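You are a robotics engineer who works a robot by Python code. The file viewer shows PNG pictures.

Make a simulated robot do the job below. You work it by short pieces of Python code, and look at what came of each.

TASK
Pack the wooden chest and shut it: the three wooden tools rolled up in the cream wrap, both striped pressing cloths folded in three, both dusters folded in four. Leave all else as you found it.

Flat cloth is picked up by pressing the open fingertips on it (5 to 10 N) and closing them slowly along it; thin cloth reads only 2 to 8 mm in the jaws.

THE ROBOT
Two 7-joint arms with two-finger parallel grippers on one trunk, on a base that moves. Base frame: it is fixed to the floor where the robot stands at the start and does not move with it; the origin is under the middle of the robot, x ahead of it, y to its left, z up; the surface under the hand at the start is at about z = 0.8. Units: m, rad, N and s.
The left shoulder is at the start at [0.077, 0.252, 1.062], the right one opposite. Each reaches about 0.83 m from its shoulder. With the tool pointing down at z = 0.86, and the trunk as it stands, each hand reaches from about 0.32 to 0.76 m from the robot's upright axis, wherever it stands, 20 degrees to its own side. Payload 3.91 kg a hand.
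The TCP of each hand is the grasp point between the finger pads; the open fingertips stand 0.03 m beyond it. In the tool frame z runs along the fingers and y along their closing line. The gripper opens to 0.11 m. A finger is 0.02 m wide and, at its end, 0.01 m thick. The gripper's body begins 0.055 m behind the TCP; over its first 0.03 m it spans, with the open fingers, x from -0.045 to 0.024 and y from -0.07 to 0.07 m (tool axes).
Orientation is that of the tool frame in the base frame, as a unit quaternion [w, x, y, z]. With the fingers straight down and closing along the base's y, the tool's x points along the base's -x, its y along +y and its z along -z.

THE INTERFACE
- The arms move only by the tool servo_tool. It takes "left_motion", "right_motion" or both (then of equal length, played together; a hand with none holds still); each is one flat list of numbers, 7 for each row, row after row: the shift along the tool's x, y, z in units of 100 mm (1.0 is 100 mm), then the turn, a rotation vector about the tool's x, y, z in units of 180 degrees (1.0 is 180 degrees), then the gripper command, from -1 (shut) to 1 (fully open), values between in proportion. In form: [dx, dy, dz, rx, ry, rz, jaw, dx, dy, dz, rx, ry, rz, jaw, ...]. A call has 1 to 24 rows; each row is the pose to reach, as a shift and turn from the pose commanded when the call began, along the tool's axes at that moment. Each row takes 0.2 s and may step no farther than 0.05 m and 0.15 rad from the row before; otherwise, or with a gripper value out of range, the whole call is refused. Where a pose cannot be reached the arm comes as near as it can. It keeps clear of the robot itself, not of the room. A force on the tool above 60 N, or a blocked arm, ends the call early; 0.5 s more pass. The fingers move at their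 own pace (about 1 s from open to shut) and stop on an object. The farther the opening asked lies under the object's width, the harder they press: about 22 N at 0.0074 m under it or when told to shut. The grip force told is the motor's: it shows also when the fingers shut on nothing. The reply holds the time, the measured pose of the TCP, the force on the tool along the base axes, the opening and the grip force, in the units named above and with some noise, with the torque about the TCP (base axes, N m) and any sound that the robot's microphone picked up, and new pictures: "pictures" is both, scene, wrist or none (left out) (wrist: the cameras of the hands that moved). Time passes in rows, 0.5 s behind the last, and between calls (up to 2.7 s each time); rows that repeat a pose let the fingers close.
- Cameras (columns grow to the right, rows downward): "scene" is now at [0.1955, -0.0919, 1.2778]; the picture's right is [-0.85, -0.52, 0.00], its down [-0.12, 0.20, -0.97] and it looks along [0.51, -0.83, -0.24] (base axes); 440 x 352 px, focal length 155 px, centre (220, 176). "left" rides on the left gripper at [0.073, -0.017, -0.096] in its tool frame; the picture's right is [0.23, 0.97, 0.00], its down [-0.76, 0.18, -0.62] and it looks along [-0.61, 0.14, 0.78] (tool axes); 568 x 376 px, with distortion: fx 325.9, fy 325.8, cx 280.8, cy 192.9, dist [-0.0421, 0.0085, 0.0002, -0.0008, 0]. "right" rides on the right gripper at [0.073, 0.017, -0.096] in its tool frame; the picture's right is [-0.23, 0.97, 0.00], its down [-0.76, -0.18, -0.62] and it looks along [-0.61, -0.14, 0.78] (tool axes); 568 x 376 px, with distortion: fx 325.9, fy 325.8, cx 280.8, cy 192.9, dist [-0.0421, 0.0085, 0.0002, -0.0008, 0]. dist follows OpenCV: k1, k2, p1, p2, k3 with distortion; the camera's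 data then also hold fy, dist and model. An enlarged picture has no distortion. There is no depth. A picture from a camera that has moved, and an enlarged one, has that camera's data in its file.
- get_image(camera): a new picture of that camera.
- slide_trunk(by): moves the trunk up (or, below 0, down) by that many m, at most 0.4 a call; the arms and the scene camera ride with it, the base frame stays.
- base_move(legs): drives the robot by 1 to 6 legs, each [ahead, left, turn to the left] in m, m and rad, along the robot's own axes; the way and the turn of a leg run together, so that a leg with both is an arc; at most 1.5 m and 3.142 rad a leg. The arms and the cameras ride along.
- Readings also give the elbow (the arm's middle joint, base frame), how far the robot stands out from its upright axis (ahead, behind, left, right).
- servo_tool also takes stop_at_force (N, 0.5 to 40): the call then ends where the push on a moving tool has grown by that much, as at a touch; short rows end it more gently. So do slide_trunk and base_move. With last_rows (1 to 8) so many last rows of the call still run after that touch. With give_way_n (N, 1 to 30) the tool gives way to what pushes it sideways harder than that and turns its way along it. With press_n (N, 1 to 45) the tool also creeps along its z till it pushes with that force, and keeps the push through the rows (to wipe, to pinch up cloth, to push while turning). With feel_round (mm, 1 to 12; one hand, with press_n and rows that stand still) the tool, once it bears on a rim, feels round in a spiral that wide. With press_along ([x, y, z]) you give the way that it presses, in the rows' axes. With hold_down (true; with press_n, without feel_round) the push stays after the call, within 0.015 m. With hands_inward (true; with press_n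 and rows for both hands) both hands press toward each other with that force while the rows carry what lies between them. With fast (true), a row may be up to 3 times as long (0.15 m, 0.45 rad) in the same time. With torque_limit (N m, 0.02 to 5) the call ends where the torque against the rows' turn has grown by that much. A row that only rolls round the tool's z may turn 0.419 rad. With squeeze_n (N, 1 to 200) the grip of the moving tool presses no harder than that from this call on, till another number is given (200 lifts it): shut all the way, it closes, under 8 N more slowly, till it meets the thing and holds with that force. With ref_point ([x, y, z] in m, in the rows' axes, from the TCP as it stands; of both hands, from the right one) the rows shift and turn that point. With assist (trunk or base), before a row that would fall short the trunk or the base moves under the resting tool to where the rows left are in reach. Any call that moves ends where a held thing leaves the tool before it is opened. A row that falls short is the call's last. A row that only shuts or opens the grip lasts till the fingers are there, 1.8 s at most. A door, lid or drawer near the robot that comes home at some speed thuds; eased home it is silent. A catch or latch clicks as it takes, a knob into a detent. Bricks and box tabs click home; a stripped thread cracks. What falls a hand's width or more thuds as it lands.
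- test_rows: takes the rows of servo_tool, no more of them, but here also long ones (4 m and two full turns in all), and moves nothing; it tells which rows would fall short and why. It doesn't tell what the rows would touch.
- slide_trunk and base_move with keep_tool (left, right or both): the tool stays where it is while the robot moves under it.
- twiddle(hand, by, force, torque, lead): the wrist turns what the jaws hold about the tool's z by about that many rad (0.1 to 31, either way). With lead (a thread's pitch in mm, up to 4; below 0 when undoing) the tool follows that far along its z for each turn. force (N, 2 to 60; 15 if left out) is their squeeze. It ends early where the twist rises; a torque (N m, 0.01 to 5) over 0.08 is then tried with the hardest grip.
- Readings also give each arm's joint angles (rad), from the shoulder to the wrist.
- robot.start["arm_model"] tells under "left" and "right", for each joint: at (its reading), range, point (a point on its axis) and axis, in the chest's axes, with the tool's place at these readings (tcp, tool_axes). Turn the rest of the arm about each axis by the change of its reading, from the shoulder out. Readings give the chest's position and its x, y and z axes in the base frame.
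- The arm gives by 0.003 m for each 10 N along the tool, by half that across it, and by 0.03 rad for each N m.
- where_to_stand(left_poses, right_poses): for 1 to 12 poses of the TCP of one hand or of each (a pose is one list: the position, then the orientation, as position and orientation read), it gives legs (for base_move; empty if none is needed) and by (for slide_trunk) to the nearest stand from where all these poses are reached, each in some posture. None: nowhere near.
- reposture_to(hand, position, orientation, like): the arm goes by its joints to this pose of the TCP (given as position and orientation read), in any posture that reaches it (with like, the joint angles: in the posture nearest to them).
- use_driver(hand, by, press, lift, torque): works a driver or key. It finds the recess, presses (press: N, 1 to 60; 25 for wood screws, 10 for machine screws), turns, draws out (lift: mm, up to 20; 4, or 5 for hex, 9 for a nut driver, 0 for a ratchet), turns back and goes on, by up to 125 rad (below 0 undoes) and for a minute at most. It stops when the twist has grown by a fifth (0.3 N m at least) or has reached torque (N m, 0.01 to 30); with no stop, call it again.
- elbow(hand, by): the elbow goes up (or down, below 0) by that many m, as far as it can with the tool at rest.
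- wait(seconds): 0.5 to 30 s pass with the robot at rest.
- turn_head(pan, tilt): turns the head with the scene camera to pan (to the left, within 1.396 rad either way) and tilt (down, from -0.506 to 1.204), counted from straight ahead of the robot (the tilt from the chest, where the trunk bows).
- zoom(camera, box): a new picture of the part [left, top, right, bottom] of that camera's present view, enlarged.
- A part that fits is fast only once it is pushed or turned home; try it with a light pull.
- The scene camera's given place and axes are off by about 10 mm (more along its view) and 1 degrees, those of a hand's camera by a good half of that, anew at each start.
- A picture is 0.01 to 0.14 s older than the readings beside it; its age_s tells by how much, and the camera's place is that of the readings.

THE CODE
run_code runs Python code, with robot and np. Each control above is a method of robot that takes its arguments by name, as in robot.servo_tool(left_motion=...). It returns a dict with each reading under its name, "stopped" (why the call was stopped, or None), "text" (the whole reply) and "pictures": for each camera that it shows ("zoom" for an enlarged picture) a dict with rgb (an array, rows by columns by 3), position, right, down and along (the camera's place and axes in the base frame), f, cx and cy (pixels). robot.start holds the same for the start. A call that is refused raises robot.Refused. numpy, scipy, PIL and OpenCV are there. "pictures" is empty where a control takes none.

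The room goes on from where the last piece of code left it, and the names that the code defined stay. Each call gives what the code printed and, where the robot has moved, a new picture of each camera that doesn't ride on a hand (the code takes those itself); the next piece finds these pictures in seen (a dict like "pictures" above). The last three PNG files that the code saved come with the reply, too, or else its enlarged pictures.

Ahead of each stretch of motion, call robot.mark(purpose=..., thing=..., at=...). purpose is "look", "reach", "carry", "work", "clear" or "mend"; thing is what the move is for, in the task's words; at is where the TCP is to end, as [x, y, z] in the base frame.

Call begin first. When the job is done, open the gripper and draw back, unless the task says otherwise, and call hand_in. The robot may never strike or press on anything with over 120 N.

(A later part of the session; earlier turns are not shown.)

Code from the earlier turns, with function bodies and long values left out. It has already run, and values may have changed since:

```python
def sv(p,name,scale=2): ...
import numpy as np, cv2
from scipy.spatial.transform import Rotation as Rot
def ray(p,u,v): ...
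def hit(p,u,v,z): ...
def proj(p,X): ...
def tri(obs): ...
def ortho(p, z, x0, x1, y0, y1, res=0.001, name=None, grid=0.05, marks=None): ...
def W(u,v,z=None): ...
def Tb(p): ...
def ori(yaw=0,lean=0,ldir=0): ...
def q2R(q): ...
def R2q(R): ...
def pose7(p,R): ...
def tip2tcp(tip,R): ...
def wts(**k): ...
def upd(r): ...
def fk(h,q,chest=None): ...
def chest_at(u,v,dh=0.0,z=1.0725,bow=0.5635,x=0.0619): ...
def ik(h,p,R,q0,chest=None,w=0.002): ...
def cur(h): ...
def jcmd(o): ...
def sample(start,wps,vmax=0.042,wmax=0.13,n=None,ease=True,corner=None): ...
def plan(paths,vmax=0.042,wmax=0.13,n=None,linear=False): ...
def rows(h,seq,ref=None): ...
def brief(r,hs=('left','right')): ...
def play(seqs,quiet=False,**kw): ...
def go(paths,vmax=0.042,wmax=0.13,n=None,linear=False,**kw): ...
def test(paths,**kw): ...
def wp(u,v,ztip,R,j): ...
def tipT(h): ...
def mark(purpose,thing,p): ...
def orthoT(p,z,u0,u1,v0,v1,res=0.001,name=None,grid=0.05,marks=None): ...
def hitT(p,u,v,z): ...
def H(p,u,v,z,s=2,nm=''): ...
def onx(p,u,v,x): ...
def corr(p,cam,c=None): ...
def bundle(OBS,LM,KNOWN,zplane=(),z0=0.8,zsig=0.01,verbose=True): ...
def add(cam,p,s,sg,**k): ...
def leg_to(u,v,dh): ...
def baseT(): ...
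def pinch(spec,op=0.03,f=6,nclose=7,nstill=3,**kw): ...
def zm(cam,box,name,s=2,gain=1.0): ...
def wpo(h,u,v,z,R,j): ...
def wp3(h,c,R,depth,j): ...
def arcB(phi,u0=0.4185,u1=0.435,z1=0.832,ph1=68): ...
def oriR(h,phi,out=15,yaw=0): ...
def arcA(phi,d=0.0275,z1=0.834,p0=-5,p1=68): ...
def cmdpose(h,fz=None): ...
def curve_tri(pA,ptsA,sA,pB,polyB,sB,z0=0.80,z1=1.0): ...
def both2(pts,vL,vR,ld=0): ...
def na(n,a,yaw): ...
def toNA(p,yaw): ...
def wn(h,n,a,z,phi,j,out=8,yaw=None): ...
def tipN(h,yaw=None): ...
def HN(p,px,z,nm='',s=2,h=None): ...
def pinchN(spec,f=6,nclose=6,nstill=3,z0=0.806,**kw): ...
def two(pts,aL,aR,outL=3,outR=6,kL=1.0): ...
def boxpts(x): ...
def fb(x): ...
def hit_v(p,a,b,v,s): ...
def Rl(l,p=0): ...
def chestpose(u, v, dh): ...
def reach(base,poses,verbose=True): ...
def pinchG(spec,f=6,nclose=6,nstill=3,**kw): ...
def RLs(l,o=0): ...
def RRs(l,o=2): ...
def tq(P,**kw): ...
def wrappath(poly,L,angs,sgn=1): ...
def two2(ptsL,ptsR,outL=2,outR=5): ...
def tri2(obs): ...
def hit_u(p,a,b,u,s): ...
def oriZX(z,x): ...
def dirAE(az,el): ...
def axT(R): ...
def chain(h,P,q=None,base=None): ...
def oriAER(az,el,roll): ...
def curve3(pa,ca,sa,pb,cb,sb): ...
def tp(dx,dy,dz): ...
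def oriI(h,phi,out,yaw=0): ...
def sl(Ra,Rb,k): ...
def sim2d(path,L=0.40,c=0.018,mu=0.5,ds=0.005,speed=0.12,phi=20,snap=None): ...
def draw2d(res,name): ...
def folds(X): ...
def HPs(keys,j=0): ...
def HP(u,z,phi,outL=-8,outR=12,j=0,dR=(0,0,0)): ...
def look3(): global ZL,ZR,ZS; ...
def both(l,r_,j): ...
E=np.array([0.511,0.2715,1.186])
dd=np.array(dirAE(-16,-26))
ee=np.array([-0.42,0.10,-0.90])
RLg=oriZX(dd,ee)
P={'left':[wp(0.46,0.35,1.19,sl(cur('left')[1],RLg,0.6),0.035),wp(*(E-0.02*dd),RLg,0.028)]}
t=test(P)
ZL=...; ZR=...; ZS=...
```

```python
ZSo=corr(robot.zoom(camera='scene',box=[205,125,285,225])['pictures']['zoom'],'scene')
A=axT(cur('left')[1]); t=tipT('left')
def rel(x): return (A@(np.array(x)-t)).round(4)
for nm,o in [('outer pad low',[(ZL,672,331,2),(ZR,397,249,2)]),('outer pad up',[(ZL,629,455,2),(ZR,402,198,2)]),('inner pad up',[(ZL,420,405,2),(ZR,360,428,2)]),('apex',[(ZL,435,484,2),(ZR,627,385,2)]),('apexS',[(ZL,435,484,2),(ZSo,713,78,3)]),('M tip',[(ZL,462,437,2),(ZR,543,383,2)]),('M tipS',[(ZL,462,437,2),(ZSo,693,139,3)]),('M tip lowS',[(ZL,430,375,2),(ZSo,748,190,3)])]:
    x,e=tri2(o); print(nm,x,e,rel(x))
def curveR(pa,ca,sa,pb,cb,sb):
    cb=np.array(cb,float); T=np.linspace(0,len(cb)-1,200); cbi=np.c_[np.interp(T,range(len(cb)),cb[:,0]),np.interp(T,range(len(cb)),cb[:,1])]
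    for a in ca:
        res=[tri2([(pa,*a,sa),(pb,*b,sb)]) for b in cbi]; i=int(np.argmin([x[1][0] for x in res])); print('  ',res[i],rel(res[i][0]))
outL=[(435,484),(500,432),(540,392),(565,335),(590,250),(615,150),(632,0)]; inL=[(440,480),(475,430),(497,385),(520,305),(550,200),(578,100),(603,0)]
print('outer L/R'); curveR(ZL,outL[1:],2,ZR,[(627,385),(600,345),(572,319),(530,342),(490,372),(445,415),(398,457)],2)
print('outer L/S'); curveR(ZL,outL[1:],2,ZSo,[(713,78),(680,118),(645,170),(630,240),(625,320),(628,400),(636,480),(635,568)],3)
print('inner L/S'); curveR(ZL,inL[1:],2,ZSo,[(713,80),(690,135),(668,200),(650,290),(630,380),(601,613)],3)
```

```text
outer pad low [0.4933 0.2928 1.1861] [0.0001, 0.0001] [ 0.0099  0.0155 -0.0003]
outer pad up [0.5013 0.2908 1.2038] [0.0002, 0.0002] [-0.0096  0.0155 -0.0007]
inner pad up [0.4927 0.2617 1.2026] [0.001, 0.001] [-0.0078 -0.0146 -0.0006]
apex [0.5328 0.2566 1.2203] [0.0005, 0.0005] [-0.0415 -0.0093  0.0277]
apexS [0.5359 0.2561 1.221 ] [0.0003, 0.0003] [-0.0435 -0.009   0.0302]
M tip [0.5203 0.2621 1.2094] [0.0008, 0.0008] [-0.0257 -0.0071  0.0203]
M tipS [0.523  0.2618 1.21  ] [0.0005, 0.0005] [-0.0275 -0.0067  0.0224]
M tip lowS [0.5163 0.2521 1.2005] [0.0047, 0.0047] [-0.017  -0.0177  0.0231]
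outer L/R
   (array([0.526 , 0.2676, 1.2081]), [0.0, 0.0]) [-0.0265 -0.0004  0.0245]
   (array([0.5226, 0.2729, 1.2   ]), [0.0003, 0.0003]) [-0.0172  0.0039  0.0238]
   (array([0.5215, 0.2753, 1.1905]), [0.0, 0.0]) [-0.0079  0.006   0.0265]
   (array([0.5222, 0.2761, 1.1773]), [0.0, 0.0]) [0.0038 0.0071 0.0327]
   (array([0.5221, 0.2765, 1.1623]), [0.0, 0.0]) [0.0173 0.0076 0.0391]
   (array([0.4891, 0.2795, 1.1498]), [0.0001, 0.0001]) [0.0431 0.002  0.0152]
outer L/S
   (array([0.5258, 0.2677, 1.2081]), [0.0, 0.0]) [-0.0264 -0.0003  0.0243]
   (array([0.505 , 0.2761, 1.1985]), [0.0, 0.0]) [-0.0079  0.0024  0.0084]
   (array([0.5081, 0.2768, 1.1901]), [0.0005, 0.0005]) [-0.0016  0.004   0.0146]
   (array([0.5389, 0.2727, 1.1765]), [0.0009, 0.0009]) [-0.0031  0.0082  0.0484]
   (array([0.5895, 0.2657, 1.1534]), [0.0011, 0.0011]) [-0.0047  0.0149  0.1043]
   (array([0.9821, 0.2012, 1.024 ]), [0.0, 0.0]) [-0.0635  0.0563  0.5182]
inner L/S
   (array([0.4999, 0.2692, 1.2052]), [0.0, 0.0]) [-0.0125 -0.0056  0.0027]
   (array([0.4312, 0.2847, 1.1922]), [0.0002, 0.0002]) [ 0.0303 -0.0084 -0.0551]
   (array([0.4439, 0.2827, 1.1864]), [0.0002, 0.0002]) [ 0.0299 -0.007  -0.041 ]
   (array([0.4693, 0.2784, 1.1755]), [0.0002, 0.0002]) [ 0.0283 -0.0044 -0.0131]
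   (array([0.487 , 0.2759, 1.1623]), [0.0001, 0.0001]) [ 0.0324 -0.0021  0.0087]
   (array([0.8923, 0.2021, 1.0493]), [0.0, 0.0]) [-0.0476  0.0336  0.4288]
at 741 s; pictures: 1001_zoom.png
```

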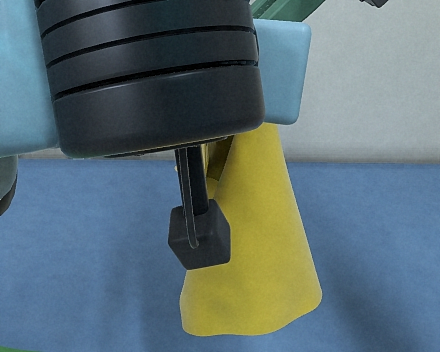

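```python
g=t+A[2]*0.043+A[1]*0.002+A[0]*0.001
r=go({'left':[wp(*g,RLg,0.026)]},vmax=0.015,quiet=True)
ZL0=zm('left',[170,40,400,260],'zl0.png',2)
r=play({'left':[wp(*g,RLg,0)]},squeeze_n=1.5); brief(r,['right'])
ZL=zm('left',[170,0,400,220],'zl.png',2)
ZR=zm('right',[100,0,400,220],'zr.png',2,1.1)
```

```text
t=743.3 
 left T[0.5051 0.2759 1.1884] z^[ 0.86 -0.25 -0.44] open 0.0101 grip 0.6 F[ 0.9  0.8 -1.7] q[ 1.98  0.25 -1.31  1.8   0.6  -1.43  1.23] elbowT[0.31 0.62 1.19]
  > left joints allow a turn about the tool's z of: [5.061, -2.618]
 rows 1 err 0.0003
t=743.3 
 right T[0.5312 0.2304 1.2325] z^[-0.06  0.67 -0.74] open 0.0106 grip 20.8 F[0.1 0.  0.5] q[ 2.18  0.38 -1.31  0.96  2.17 -1.54  2.22] elbowT[ 0.29 -0.04  1.26]
  > left joints allow a turn about the tool's z of: [5.061, -2.618]
at 745 s; pictures: scene, zl0.png, zl.png, zr.png
```

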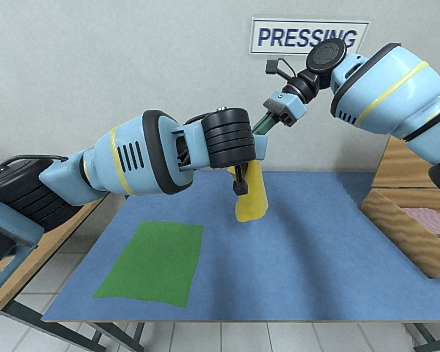

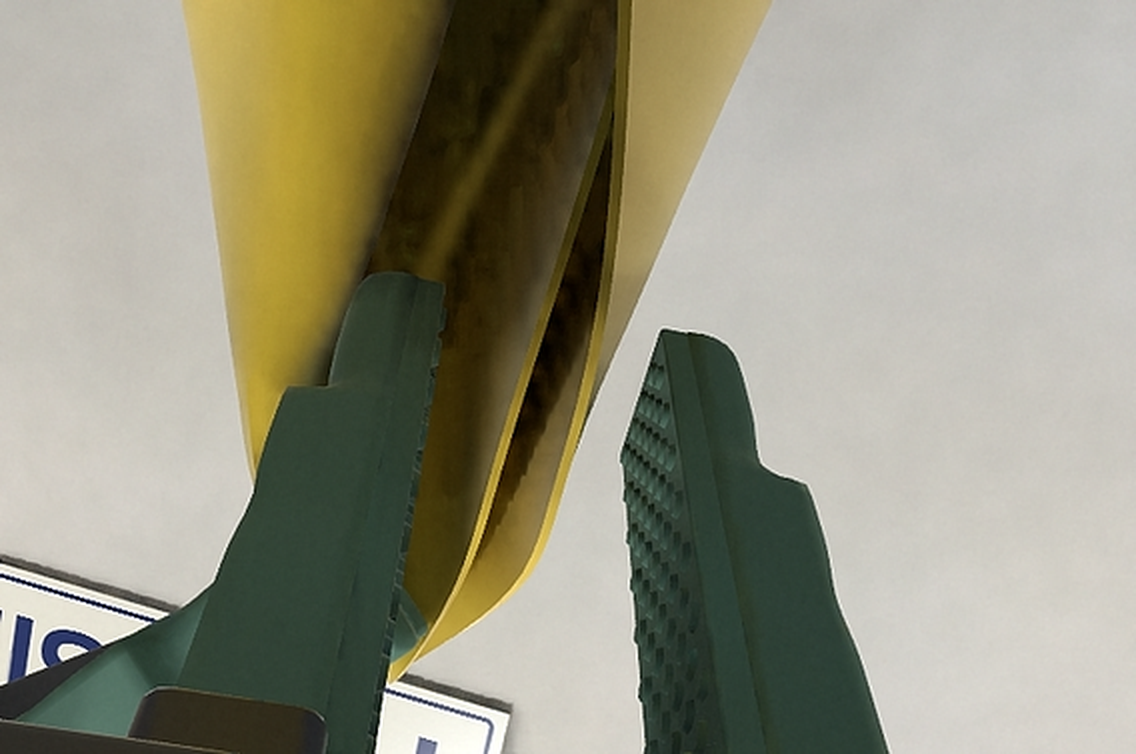

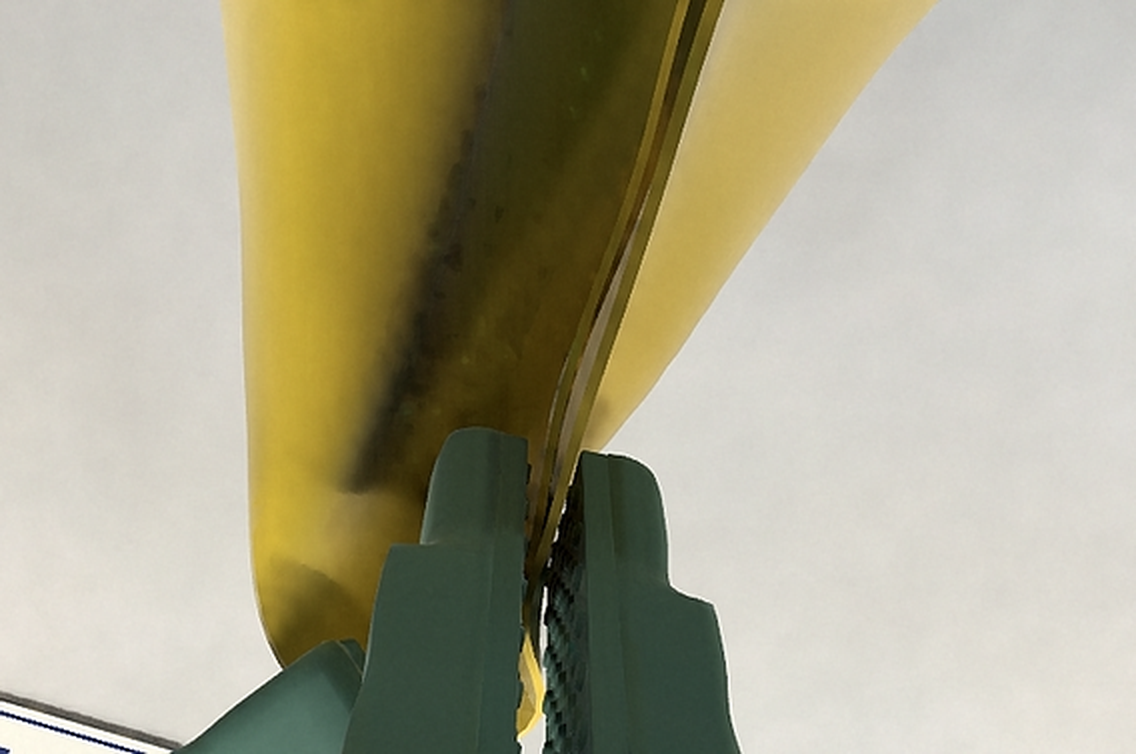

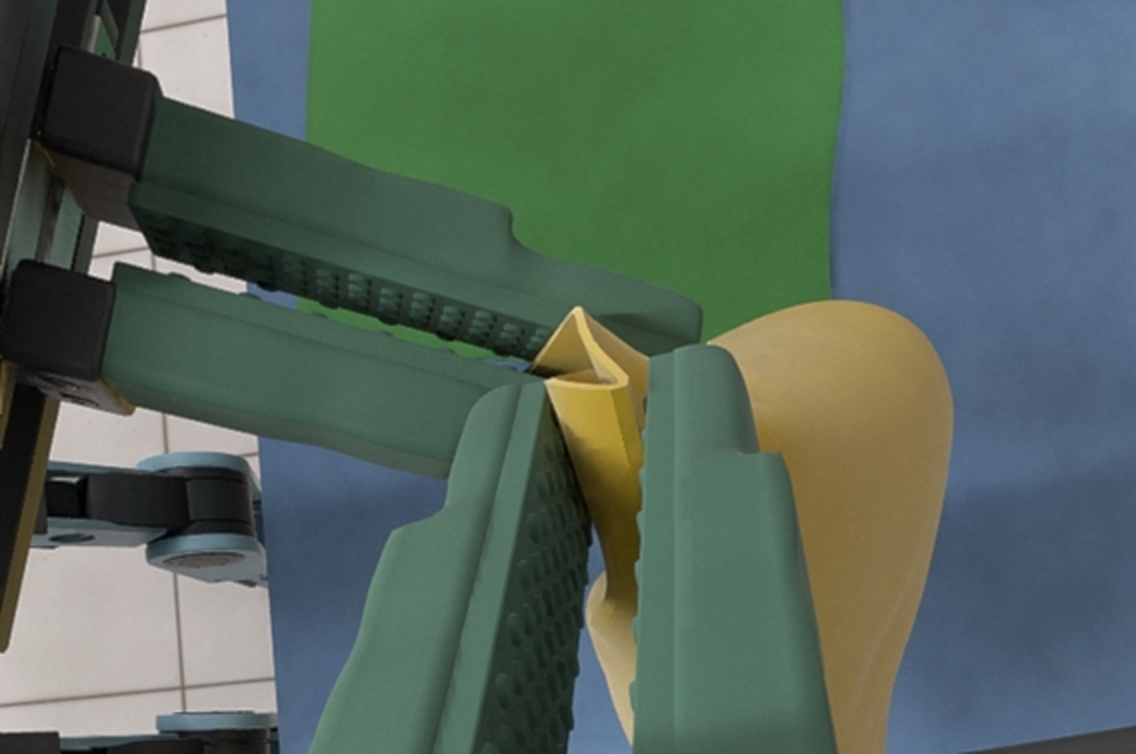

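```python
RM4=oriI('right',18,75,0); RL4=oriR('left',18,15,0)
tr=tipT('right'); tl=tipT('left'); RMc=cur('right')[1]; RLc=cur('left')[1]
p0=axT(RMc)@(tl-tr); print(p0,np.linalg.norm(p0))
p1=np.array([-0.010,0,0.075])
L=[];Rr=[]
for k,dist in ((0.25,0.039),(0.5,0.047),(0.75,0.06),(1,0.0757)):
    Rm=sl(RMc,RM4,k); m=tr+np.array([0.0,-0.03,0.0])*k
    d=p0/np.linalg.norm(p0)*(1-k)+p1/np.linalg.norm(p1)*k; d=d/np.linalg.norm(d)*dist
    Rr.append(wp(*m,Rm,0)); L.append(wp(*(m+axT(Rm).T@d),sl(RLc,RL4,k),0))
P={'left':L,'right':Rr}
t=test(P,wmax=0.11); chain('left',L); chain('right',Rr)
```

```text
[-0.01020803  0.00298647  0.03776441] 0.03923358166963609
N 14 every row is in reach
left [ 2.03  0.29 -1.28  1.72  0.88 -1.31  0.79] 0.0 elb [0.3  0.63 1.21] wr [0.37 0.34 1.3 ]
left [ 2.06  0.27 -1.25  1.57  1.15 -1.31  0.31] 0.0 elb [0.3  0.63 1.22] wr [0.4  0.36 1.33]
left [ 2.1   0.21 -1.22  1.36  1.36 -1.43 -0.17] 0.0 elb [0.3  0.61 1.24] wr [0.44 0.36 1.36]
left [ 2.17  0.1  -1.23  1.1   1.47 -1.6  -0.61] 0.0 elb [0.3  0.57 1.26] wr [0.47 0.35 1.38]
right [ 2.1   0.49 -1.25  1.1   2.19 -1.41  2.17] 0.0 elb [ 0.28 -0.07  1.23] wr [0.53 0.07 1.35]
right [ 2.01  0.57 -1.18  1.21  2.23 -1.29  2.1 ] 0.0 elb [ 0.28 -0.09  1.21] wr [0.52 0.05 1.32]
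right [ 1.91  0.63 -1.1   1.28  2.28 -1.19  2.  ] 0.0 elb [ 0.27 -0.11  1.18] wr [0.52 0.03 1.3 ]
right [ 1.8   0.67 -1.01  1.33  2.35 -1.1   1.87] 0.0 elb [ 0.26 -0.12  1.15] wr [0.51 0.01 1.26]
at 747 s; pictures: scene
```

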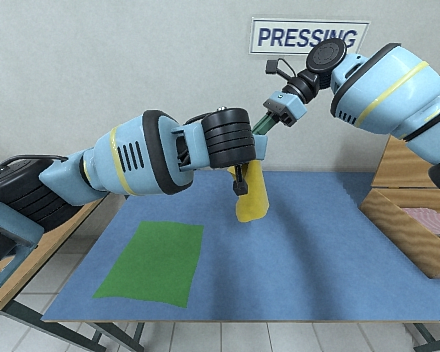

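```python
mark('work','yellow duster',L[-1][0])
r=go(P,wmax=0.10)
ZS=zm('scene',[190,110,320,260],'zs.png',s=3,gain=1.15)
ZL=zm('left',[130,0,440,260],'zl.png',2)
ZR=zm('right',[100,0,400,220],'zr.png',2,1.1)
```

```text
t=750.6 
 left T[0.5288 0.2989 1.2106] z^[ 0.3  -0.26 -0.92] open 0.0030 grip 1.8 F[-1.4  0.5  3.2] q[ 2.2   0.12 -1.29  1.1   1.53 -1.57 -0.61] elbowT[0.3  0.58 1.27]
 right T[0.5269 0.192  1.2172] z^[ 0.08  0.96 -0.25] open 0.0027 grip 10.6 F[0.4 2.1 0. ] q[ 1.8   0.68 -1.03  1.34  2.36 -1.09  1.87] elbowT[ 0.26 -0.13  1.15]
  > left joints allow a turn about the tool's z of: [2.269, -3.491]
  > right joints allow a turn about the tool's z of: [1.396, -5.061]
 rows 15 err 0.0012
at 754 s; pictures: scene, zs.png, zl.png, zr.png
```

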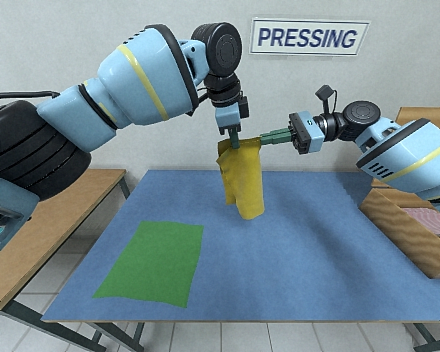

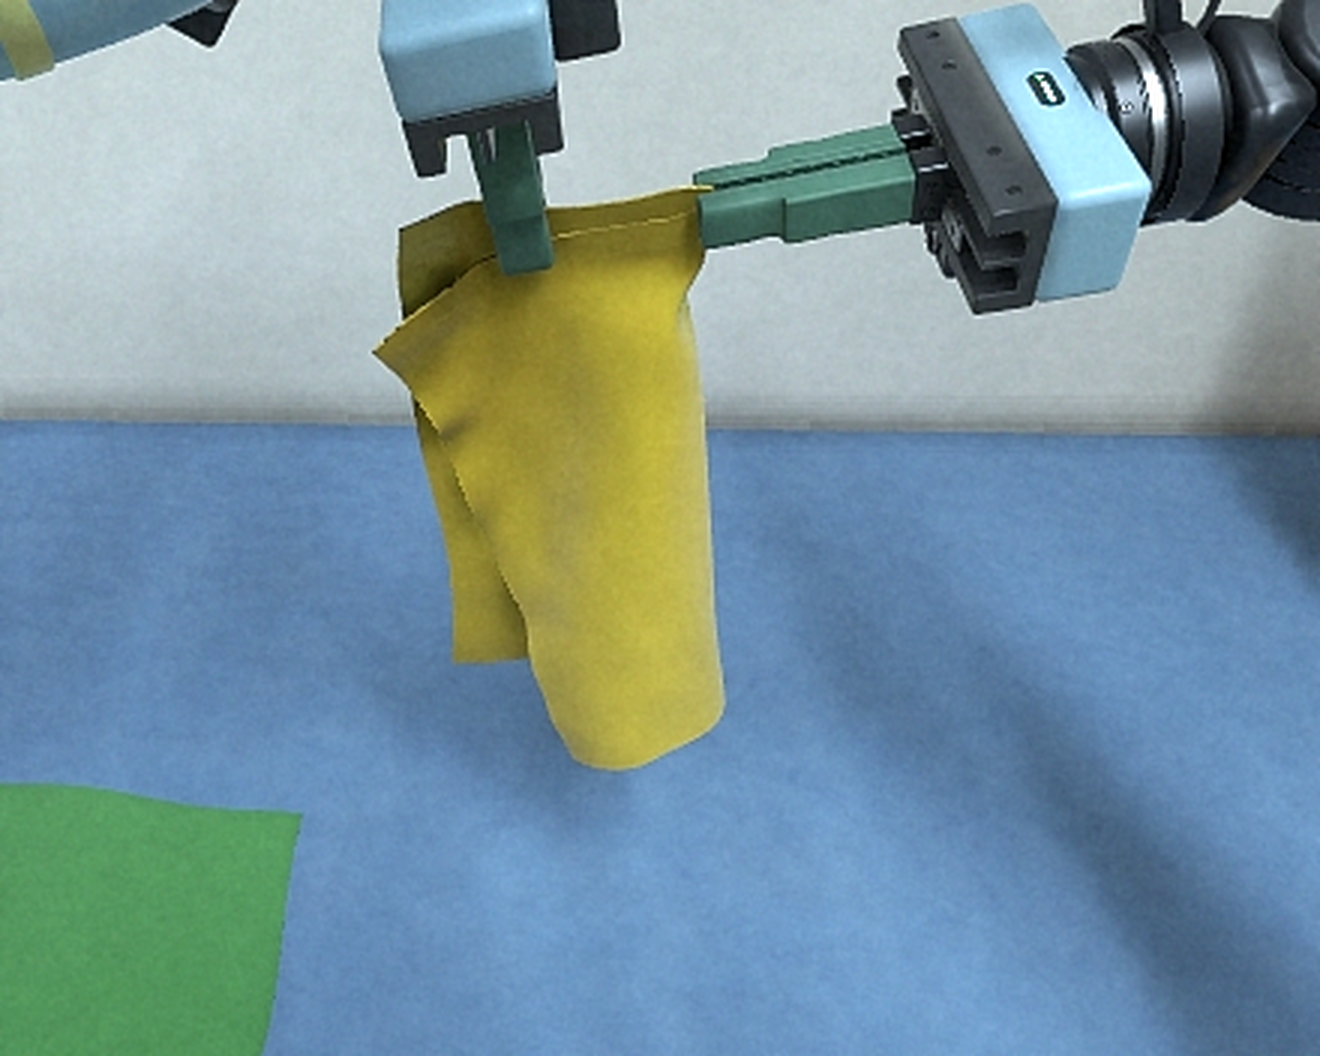

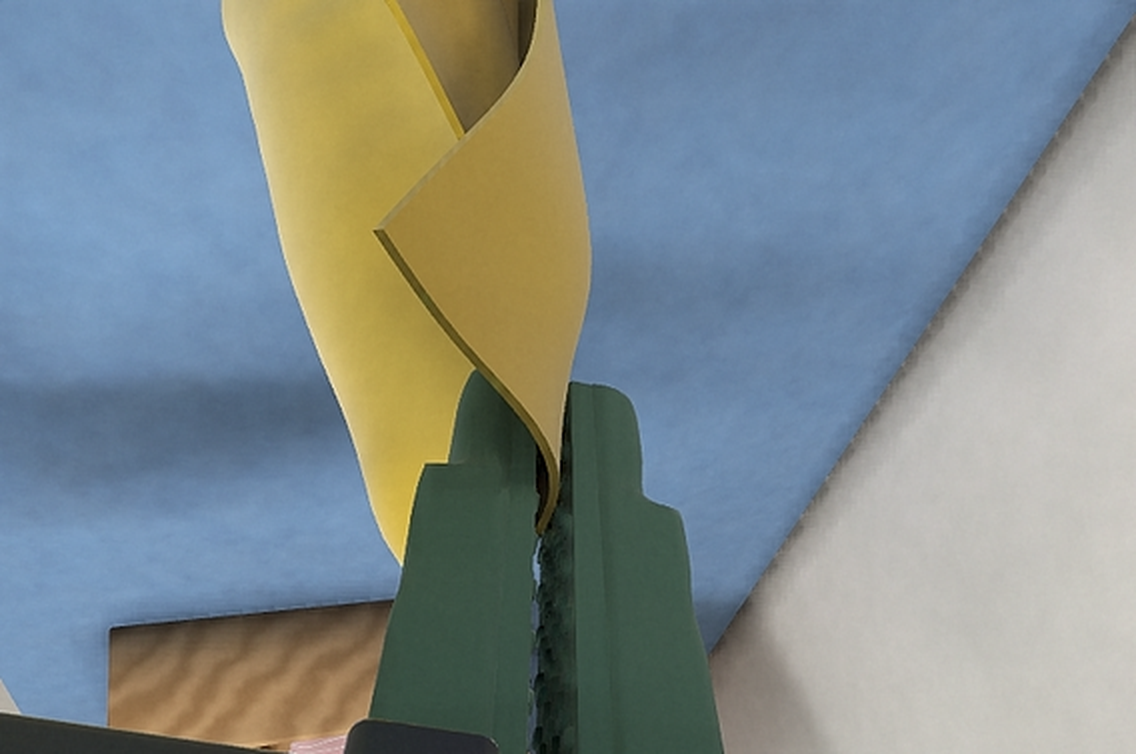

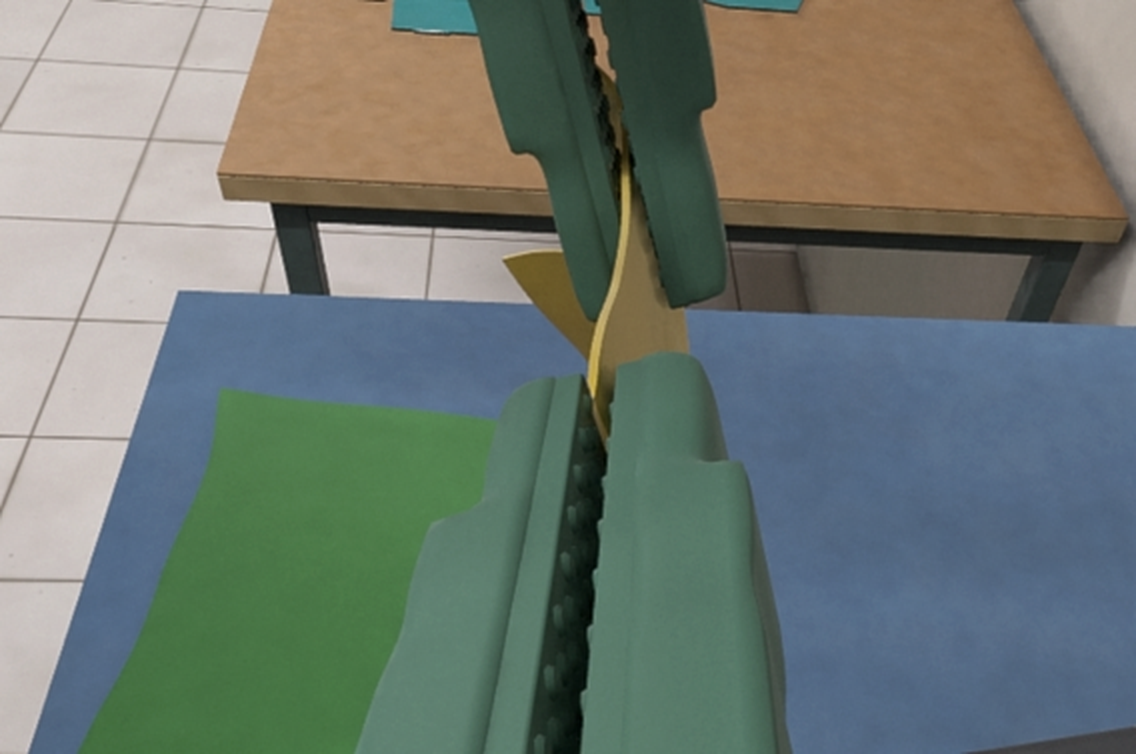

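```python
A=axT(cur('right')[1]); tl=tipT('left')
g=tl+A[2]*0.026
mark('mend','yellow duster',wp(*g,RL4,0)[0])
r=go({'left':[wp(*g,RL4,0)]},vmax=0.007); brief(r,['right'])
ZS=zm('scene',[190,110,320,260],'zs.png',s=3,gain=1.15)
ZL=zm('left',[130,0,440,260],'zl.png',2)
```

```text
t=754.7 
 left T[0.5311 0.3233 1.2033] z^[ 0.3  -0.26 -0.92] open 0.0029 grip 1.3 F[-1.5  0.9  3. ] q[ 2.19  0.19 -1.31  1.17  1.55 -1.55 -0.6 ] elbowT[0.3  0.6  1.27]
  > left joints allow a turn about the tool's z of: [2.269, -3.491]
 rows 4 err 0.0010
t=754.7 
 right T[0.5271 0.1918 1.2171] z^[ 0.08  0.96 -0.25] open 0.0027 grip 10.2 F[0.4 1.9 0.3] q[ 1.8   0.68 -1.03  1.34  2.36 -1.09  1.87] elbowT[ 0.26 -0.13  1.15]
  > left joints allow a turn about the tool's z of: [2.269, -3.491]
at 756 s; pictures: scene, zs.png, zl.png
```

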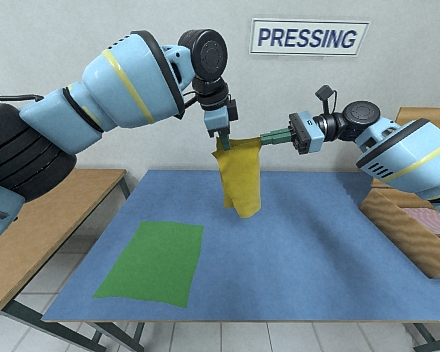

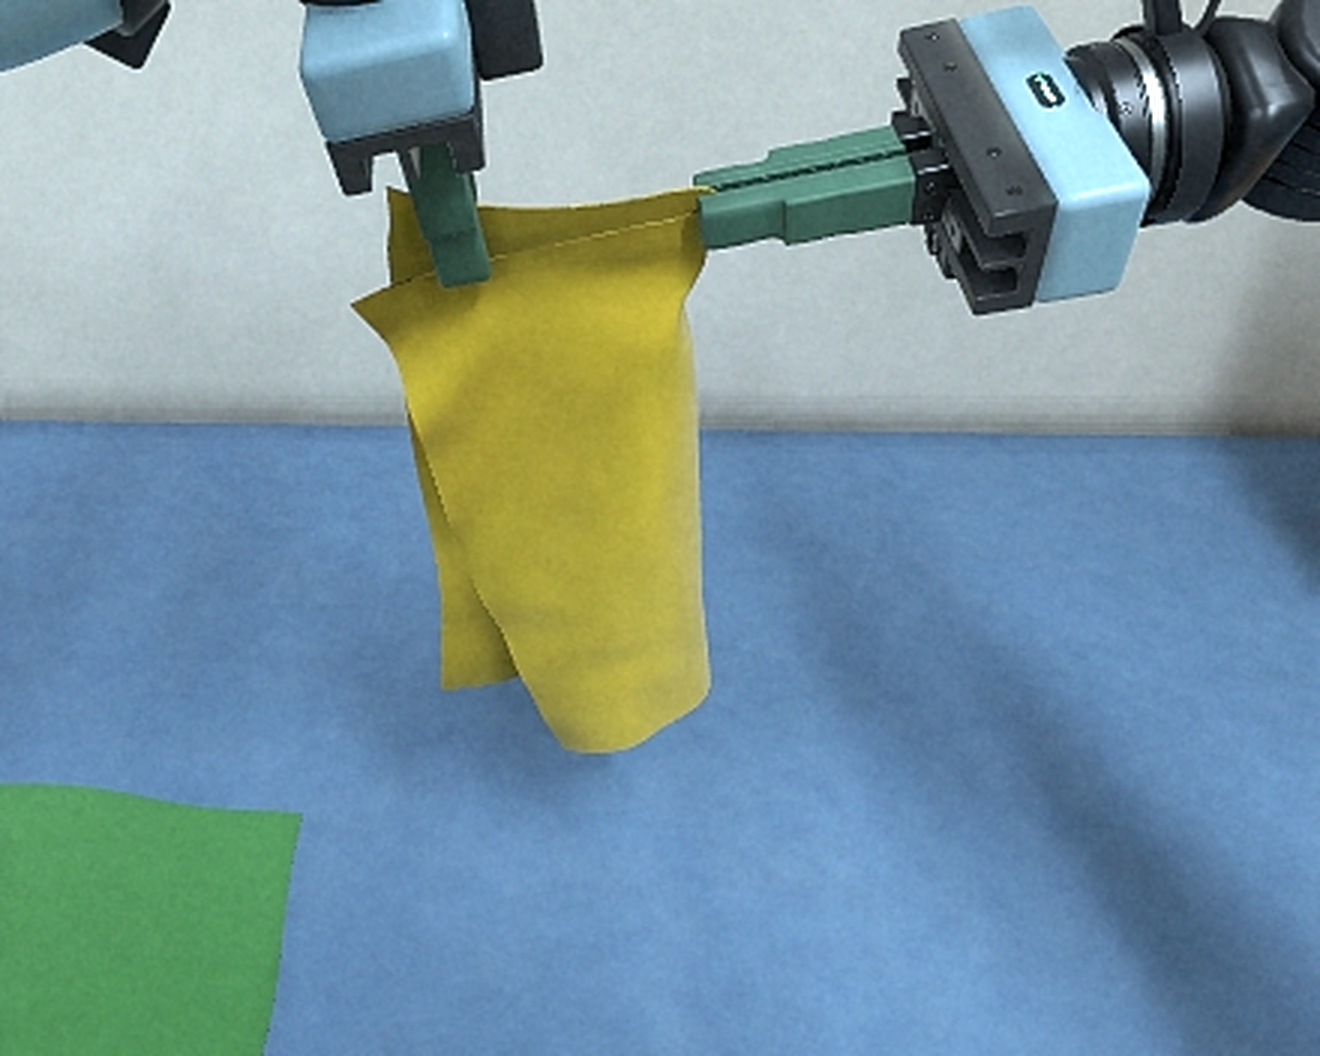

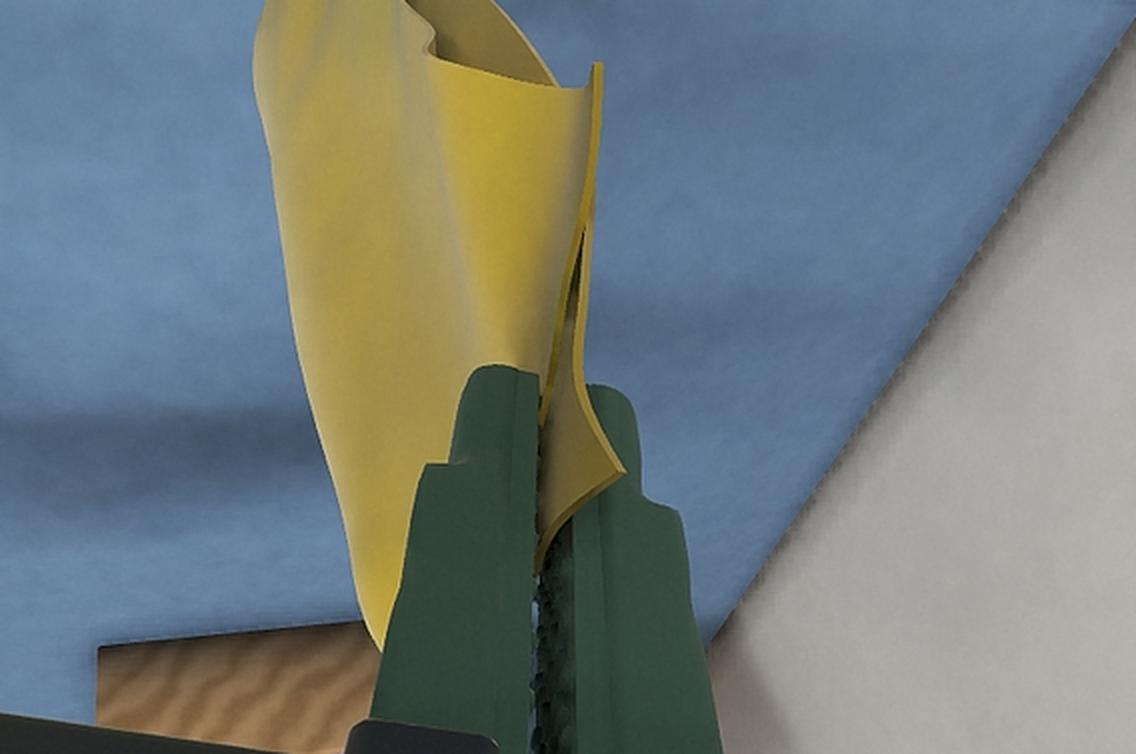

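```python
tl=tipT('left'); A=axT(RL4)
RM5=oriI('right',10,45,-15); RLp=oriAER(-15,-12,0)
P={'left':[wp(*tl,RL4,0.02),wp(*(tl-0.03*A[2]+np.array([-0.01,0.01,0])),RL4,0.03),wp(0.45,0.36,1.20,sl(RL4,RLp,0.55),0.03),wp(0.43,0.325,1.15,RLp,0.03)],
   'right':[wp(*tipT('right'),RM4,0),wp(*tipT('right'),RM4,0),wp(0.55,0.235,1.215,sl(RM4,RM5,0.55),0),wp(0.565,0.25,1.225,RM5,0)]}
t=test(P,wmax=0.12); chain('left',P['left']); chain('right',P['right'])
if 'every row' in t['text']:
    mark('mend','yellow duster',P['left'][-1][0])
    r=go(P,wmax=0.12,squeeze_n=200)
```

```text
N 15 every row is in reach
left [ 2.19  0.19 -1.31  1.16  1.55 -1.55 -0.61] 0.0 elb [0.3  0.6  1.26] wr [0.47 0.37 1.38]
left [ 2.23  0.24 -1.28  1.24  1.59 -1.6  -0.58] 0.0 elb [0.29 0.62 1.28] wr [0.46 0.39 1.41]
left [ 1.89  0.58 -1.01  2.12  1.02 -1.45  0.48] 0.0 elb [0.27 0.73 1.18] wr [0.3  0.46 1.32]
left [ 1.58  0.36 -1.18  2.34  0.08 -1.7   1.17] 0.0 elb [0.28 0.66 1.07] wr [0.22 0.38 1.2 ]
right [ 1.8   0.67 -1.03  1.33  2.36 -1.1   1.86] 0.0 elb [ 0.26 -0.12  1.15] wr [0.51 0.01 1.26]
right [ 1.8   0.67 -1.03  1.33  2.36 -1.1   1.86] 0.0 elb [ 0.26 -0.12  1.15] wr [0.51 0.01 1.26]
right [ 2.03  0.63 -1.22  1.34  2.11 -1.08  2.27] 0.0 elb [ 0.27 -0.11  1.21] wr [0.5  0.05 1.33]
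right [ 2.21  0.5  -1.36  1.24  1.95 -1.19  2.54] 0.0 elb [ 0.28 -0.07  1.26] wr [0.5  0.11 1.38]
t=759.9 
 left T[0.4016 0.3328 1.1563] z^[ 0.94 -0.26 -0.21] open 0.0298 grip 0.1 F[ 0.9 -0.1 -1.9] q[ 1.81  0.43 -1.38  2.34  0.19 -1.67  1.4 ] elbowT[0.29 0.68 1.14]
 right T[0.5558 0.2295 1.2467] z^[ 0.3   0.65 -0.7 ] open 0.0027 grip 10.2 F[ 0.2 -0.6  0.9] q[ 2.23  0.51 -1.4   1.24  1.98 -1.18  2.53] elbowT[ 0.27 -0.07  1.27]
  > left joints allow a turn about the tool's z of: [5.585, -2.793]
  > right joints allow a turn about the tool's z of: [0.524, -5.585]
 rows 15 err 0.0013
at 760 s; pictures: scene
```

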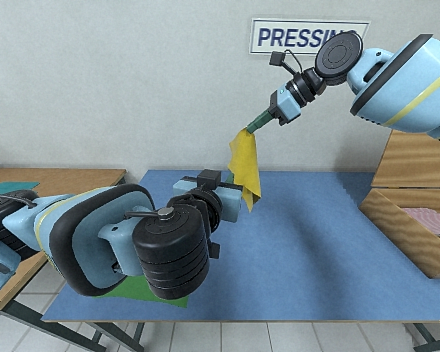

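```python
ZS=zm('scene',[195,115,305,235],'zs.png',s=3,gain=1.15)
ZR=zm('right',[100,0,400,220],'zr.png',2,1.1)
ZL=zm('left',[0,0,568,376],'zl.png',2,1.0)
```

```text
at 765 s; pictures: zs.png, zr.png, zl.png
```

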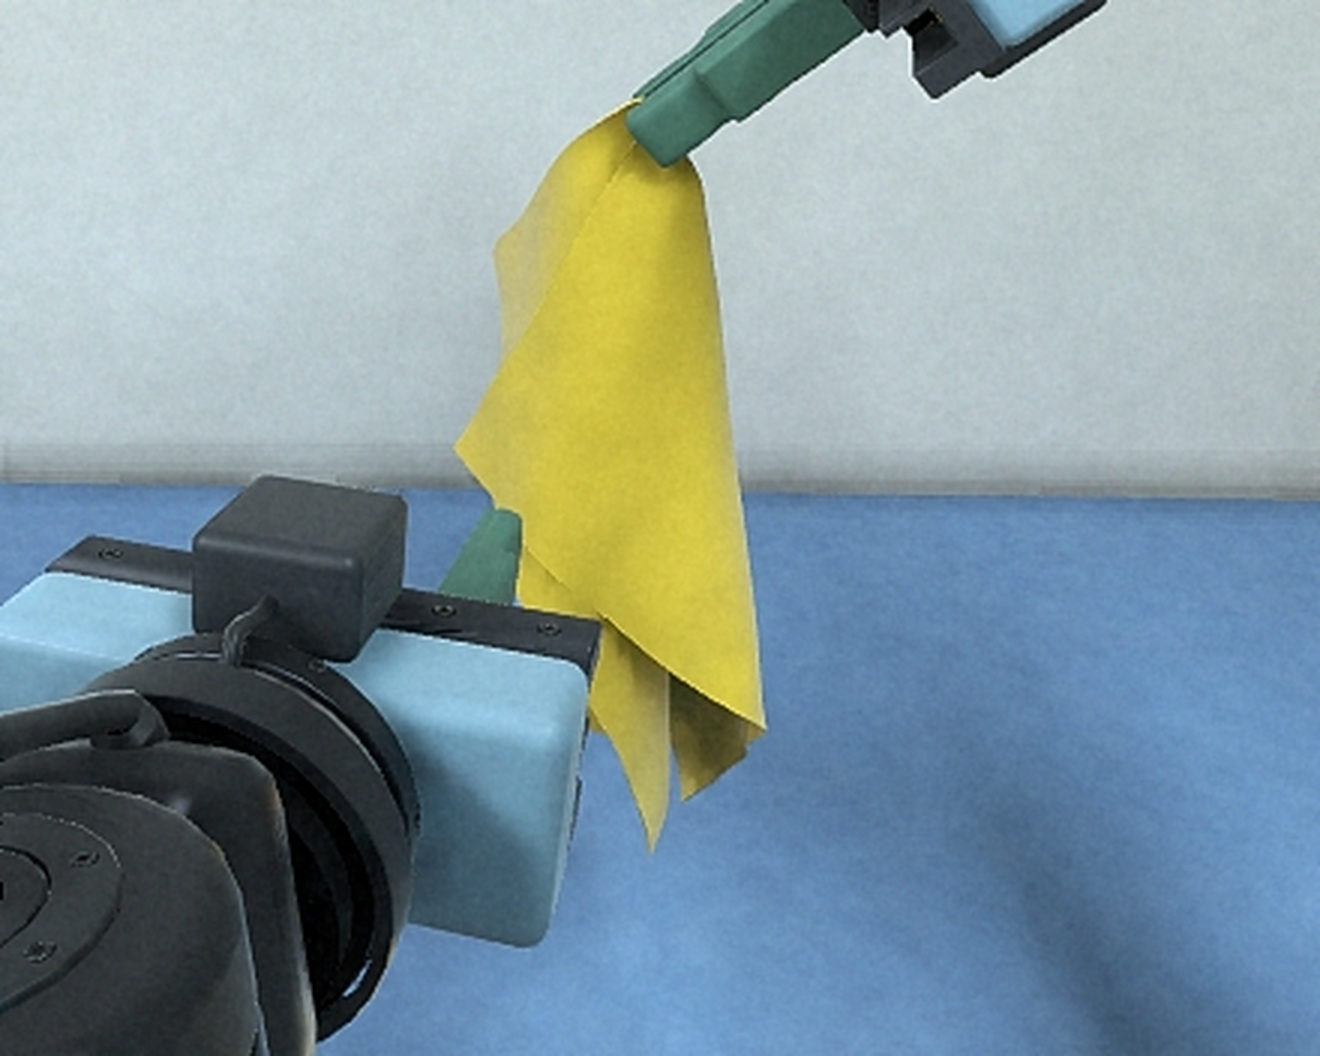

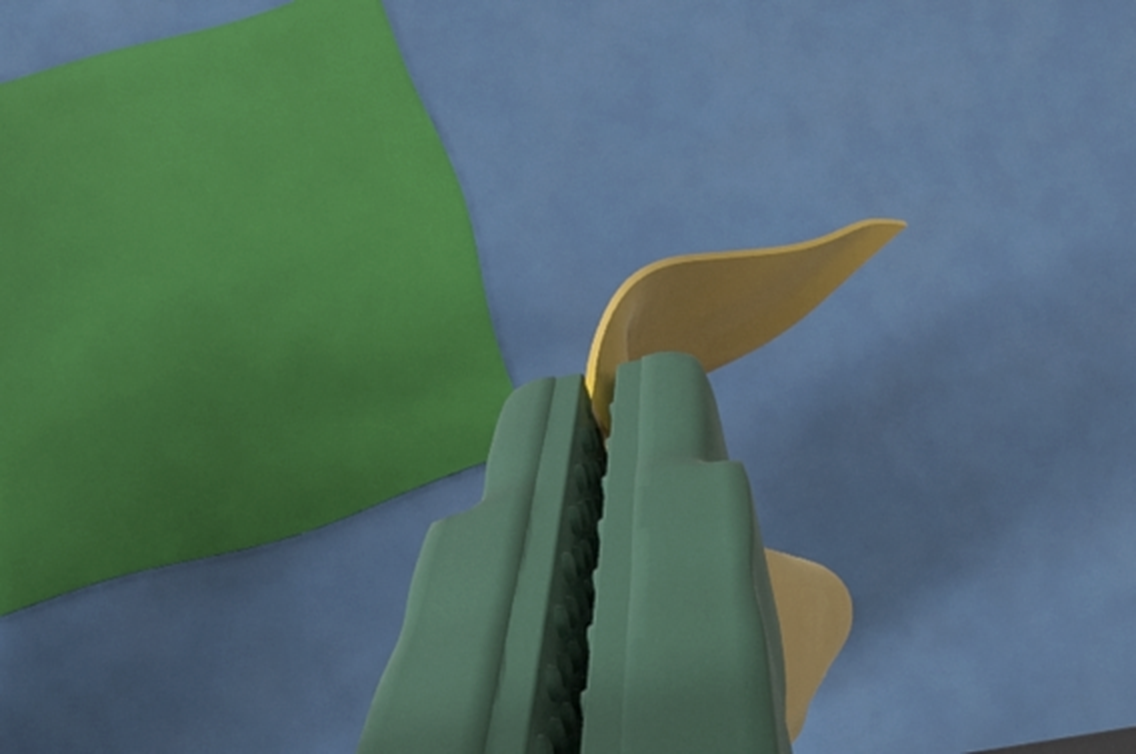

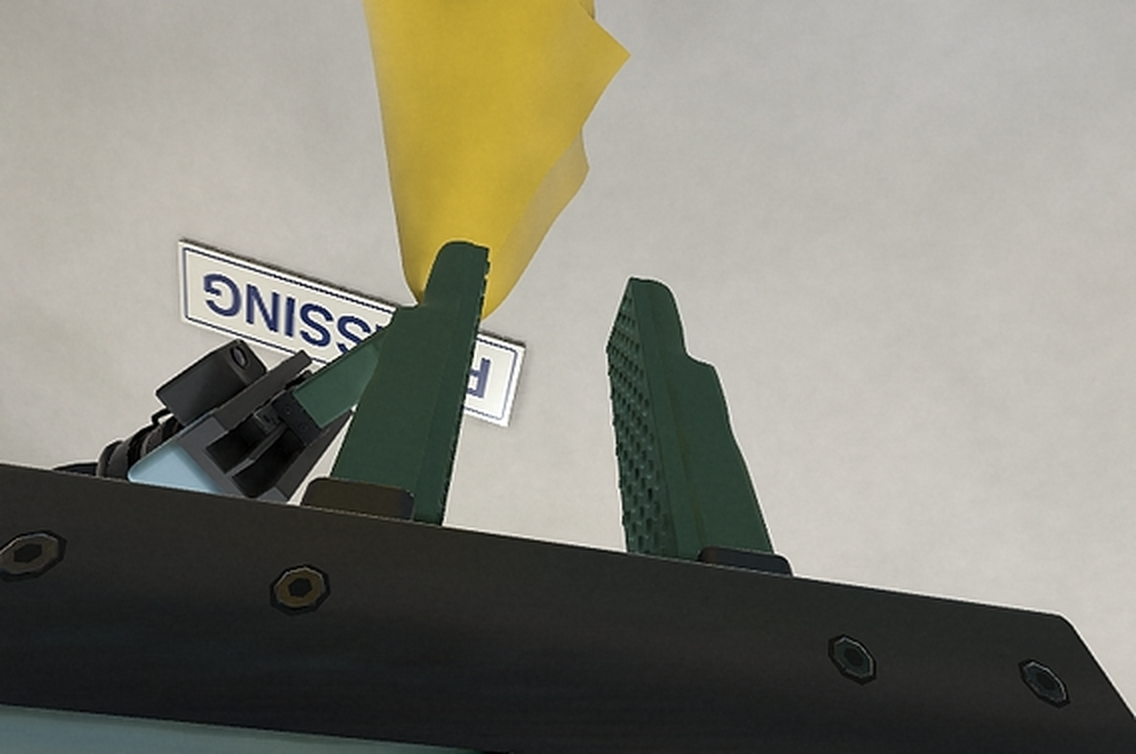

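```python
B,e=tri2([(ZS,455,447,3),(ZL,630,55,2)]); print('B',B,e)
print('top'); curve3(ZS,[(480,400),(510,352),(550,285),(590,215)],3,ZL,[(630,55),(605,92),(583,125),(545,178),(510,230),(485,270)],2)
print('side'); curve3(ZL,[(610,33),(590,12),(579,0)],2,ZS,[(455,447),(475,477),(497,507),(520,540),(560,578),(600,615)],3)
print('A',*tri2([(ZS,495,250,3),(ZR,906,225,2)]), *tri2([(ZL,589,168,2),(ZR,906,225,2)]))
print(tipT('left'),tipT('right'))
```

```text
B [0.5813 0.3106 1.09  ] [0.0007, 0.0007]
top
   (array([0.5935, 0.302 , 1.1042]), [0.0, 0.0])
   (array([0.5852, 0.2924, 1.1291]), [0.0, 0.0])
   (array([0.5808, 0.2803, 1.1579]), [0.0, 0.0])
   (array([0.5732, 0.2698, 1.187 ]), [0.0, 0.0])
side
   (array([0.5647, 0.3026, 1.0852]), [0.0, 0.0])
   (array([0.5537, 0.2957, 1.0811]), [0.0001, 0.0001])
   (array([0.5473, 0.2921, 1.0789]), [0.0, 0.0])
A [0.6478 0.2965 1.1432] [0.0006, 0.0006] [0.6474 0.2953 1.1439] [0.0015, 0.0015]
[0.42988001 0.32508804 1.14999564] [0.56485315 0.24905263 1.22583263]
at 765 s; pictures: none, as the robot has not moved
```

```python
Rz=lambda a: Rot.from_euler('z',np.radians(a))
RM6=oriI('right',10,45,25); M6=np.array([0.47,0.23,1.225])
Bn=M6+Rz(40).apply(B-tipT('right')); s_=Rz(40).apply([-0.85,-0.47,-0.25]); t_=Rz(40).apply([0,-0.42,0.91])
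zz=0.94*s_+0.34*t_; xx=-(0.94*t_-0.34*s_); RLb=oriZX(zz,xx); print(Bn,axT(RLb))
gB=Bn+0.024*s_+0.017*t_
P={'left':[wp(0.445,0.37,1.125,sl(RLp,RLb,0.6),0.03),wp(*(gB-0.055*zz),RLb,0.03)],'right':[wp(0.52,0.235,1.225,sl(RM5,RM6,0.6),0),wp(*M6,RM6,0)]}
t=test(P,wmax=0.12); chain('left',P['left']); chain('right',P['right'])
if 'every row' in t['text']:
    mark('reach','yellow duster',wp(*gB,RLb,0)[0])
    r=go(P,wmax=0.12)
```

```text
[0.44303713 0.28771985 1.08916737] [[-0.36  0.02 -0.93]
 [ 0.9  -0.25 -0.36]
 [-0.24 -0.97  0.07]]
N 14 every row is in reach
left [ 2.04  0.97 -1.77  2.02  0.18  0.17  1.63] 0.0 elb [0.19 0.82 1.19] wr [0.37 0.57 1.15]
left [ 1.87  0.56 -1.74  1.35  0.19  1.06  1.63] 0.0 elb [0.27 0.72 1.15] wr [0.5  0.53 1.08]
right [ 2.16  0.5  -1.28  1.13  2.17 -1.45  2.11] 0.0 elb [ 0.28 -0.07  1.25] wr [0.52 0.08 1.38]
right [ 2.14  0.51 -1.23  1.17  2.26 -1.61  1.94] 0.0 elb [ 0.28 -0.08  1.24] wr [0.51 0.08 1.38]
t=768.9 
 left T[0.4596 0.3429 1.0924] z^[-0.24 -0.97  0.07] open 0.0298 grip 0.2 F[-0.4  2.6 -0.5] q[ 2.12  0.48 -2.17  1.35  0.6   1.15  1.37] elbowT[0.28 0.7  1.21]
 right T[0.4753 0.2102 1.2455] z^[-0.19  0.7  -0.69] open 0.0027 grip 10.0 F[-0.2 -0.7  0.6] q[ 2.15  0.51 -1.24  1.18  2.28 -1.6   1.94] elbowT[ 0.28 -0.08  1.24]
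  > left joints allow a turn about the tool's z of: [5.236, -1.745]
  > right joints allow a turn about the tool's z of: [1.396, -5.061]
 rows 14 err 0.0011
at 769 s; pictures: scene
```

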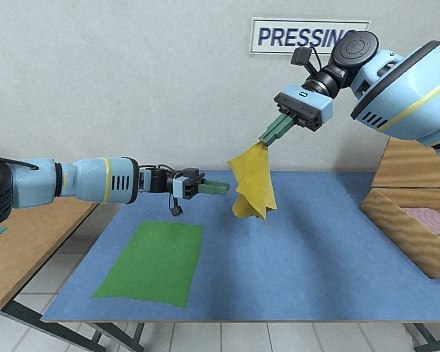

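```python
ZS=zm('scene',[180,120,300,250],'zs.png',s=3,gain=1.15)
ZL=zm('left',[100,0,460,260],'zl.png',2,1.0)
```

```text
at 772 s; pictures: zs.png, zl.png
```

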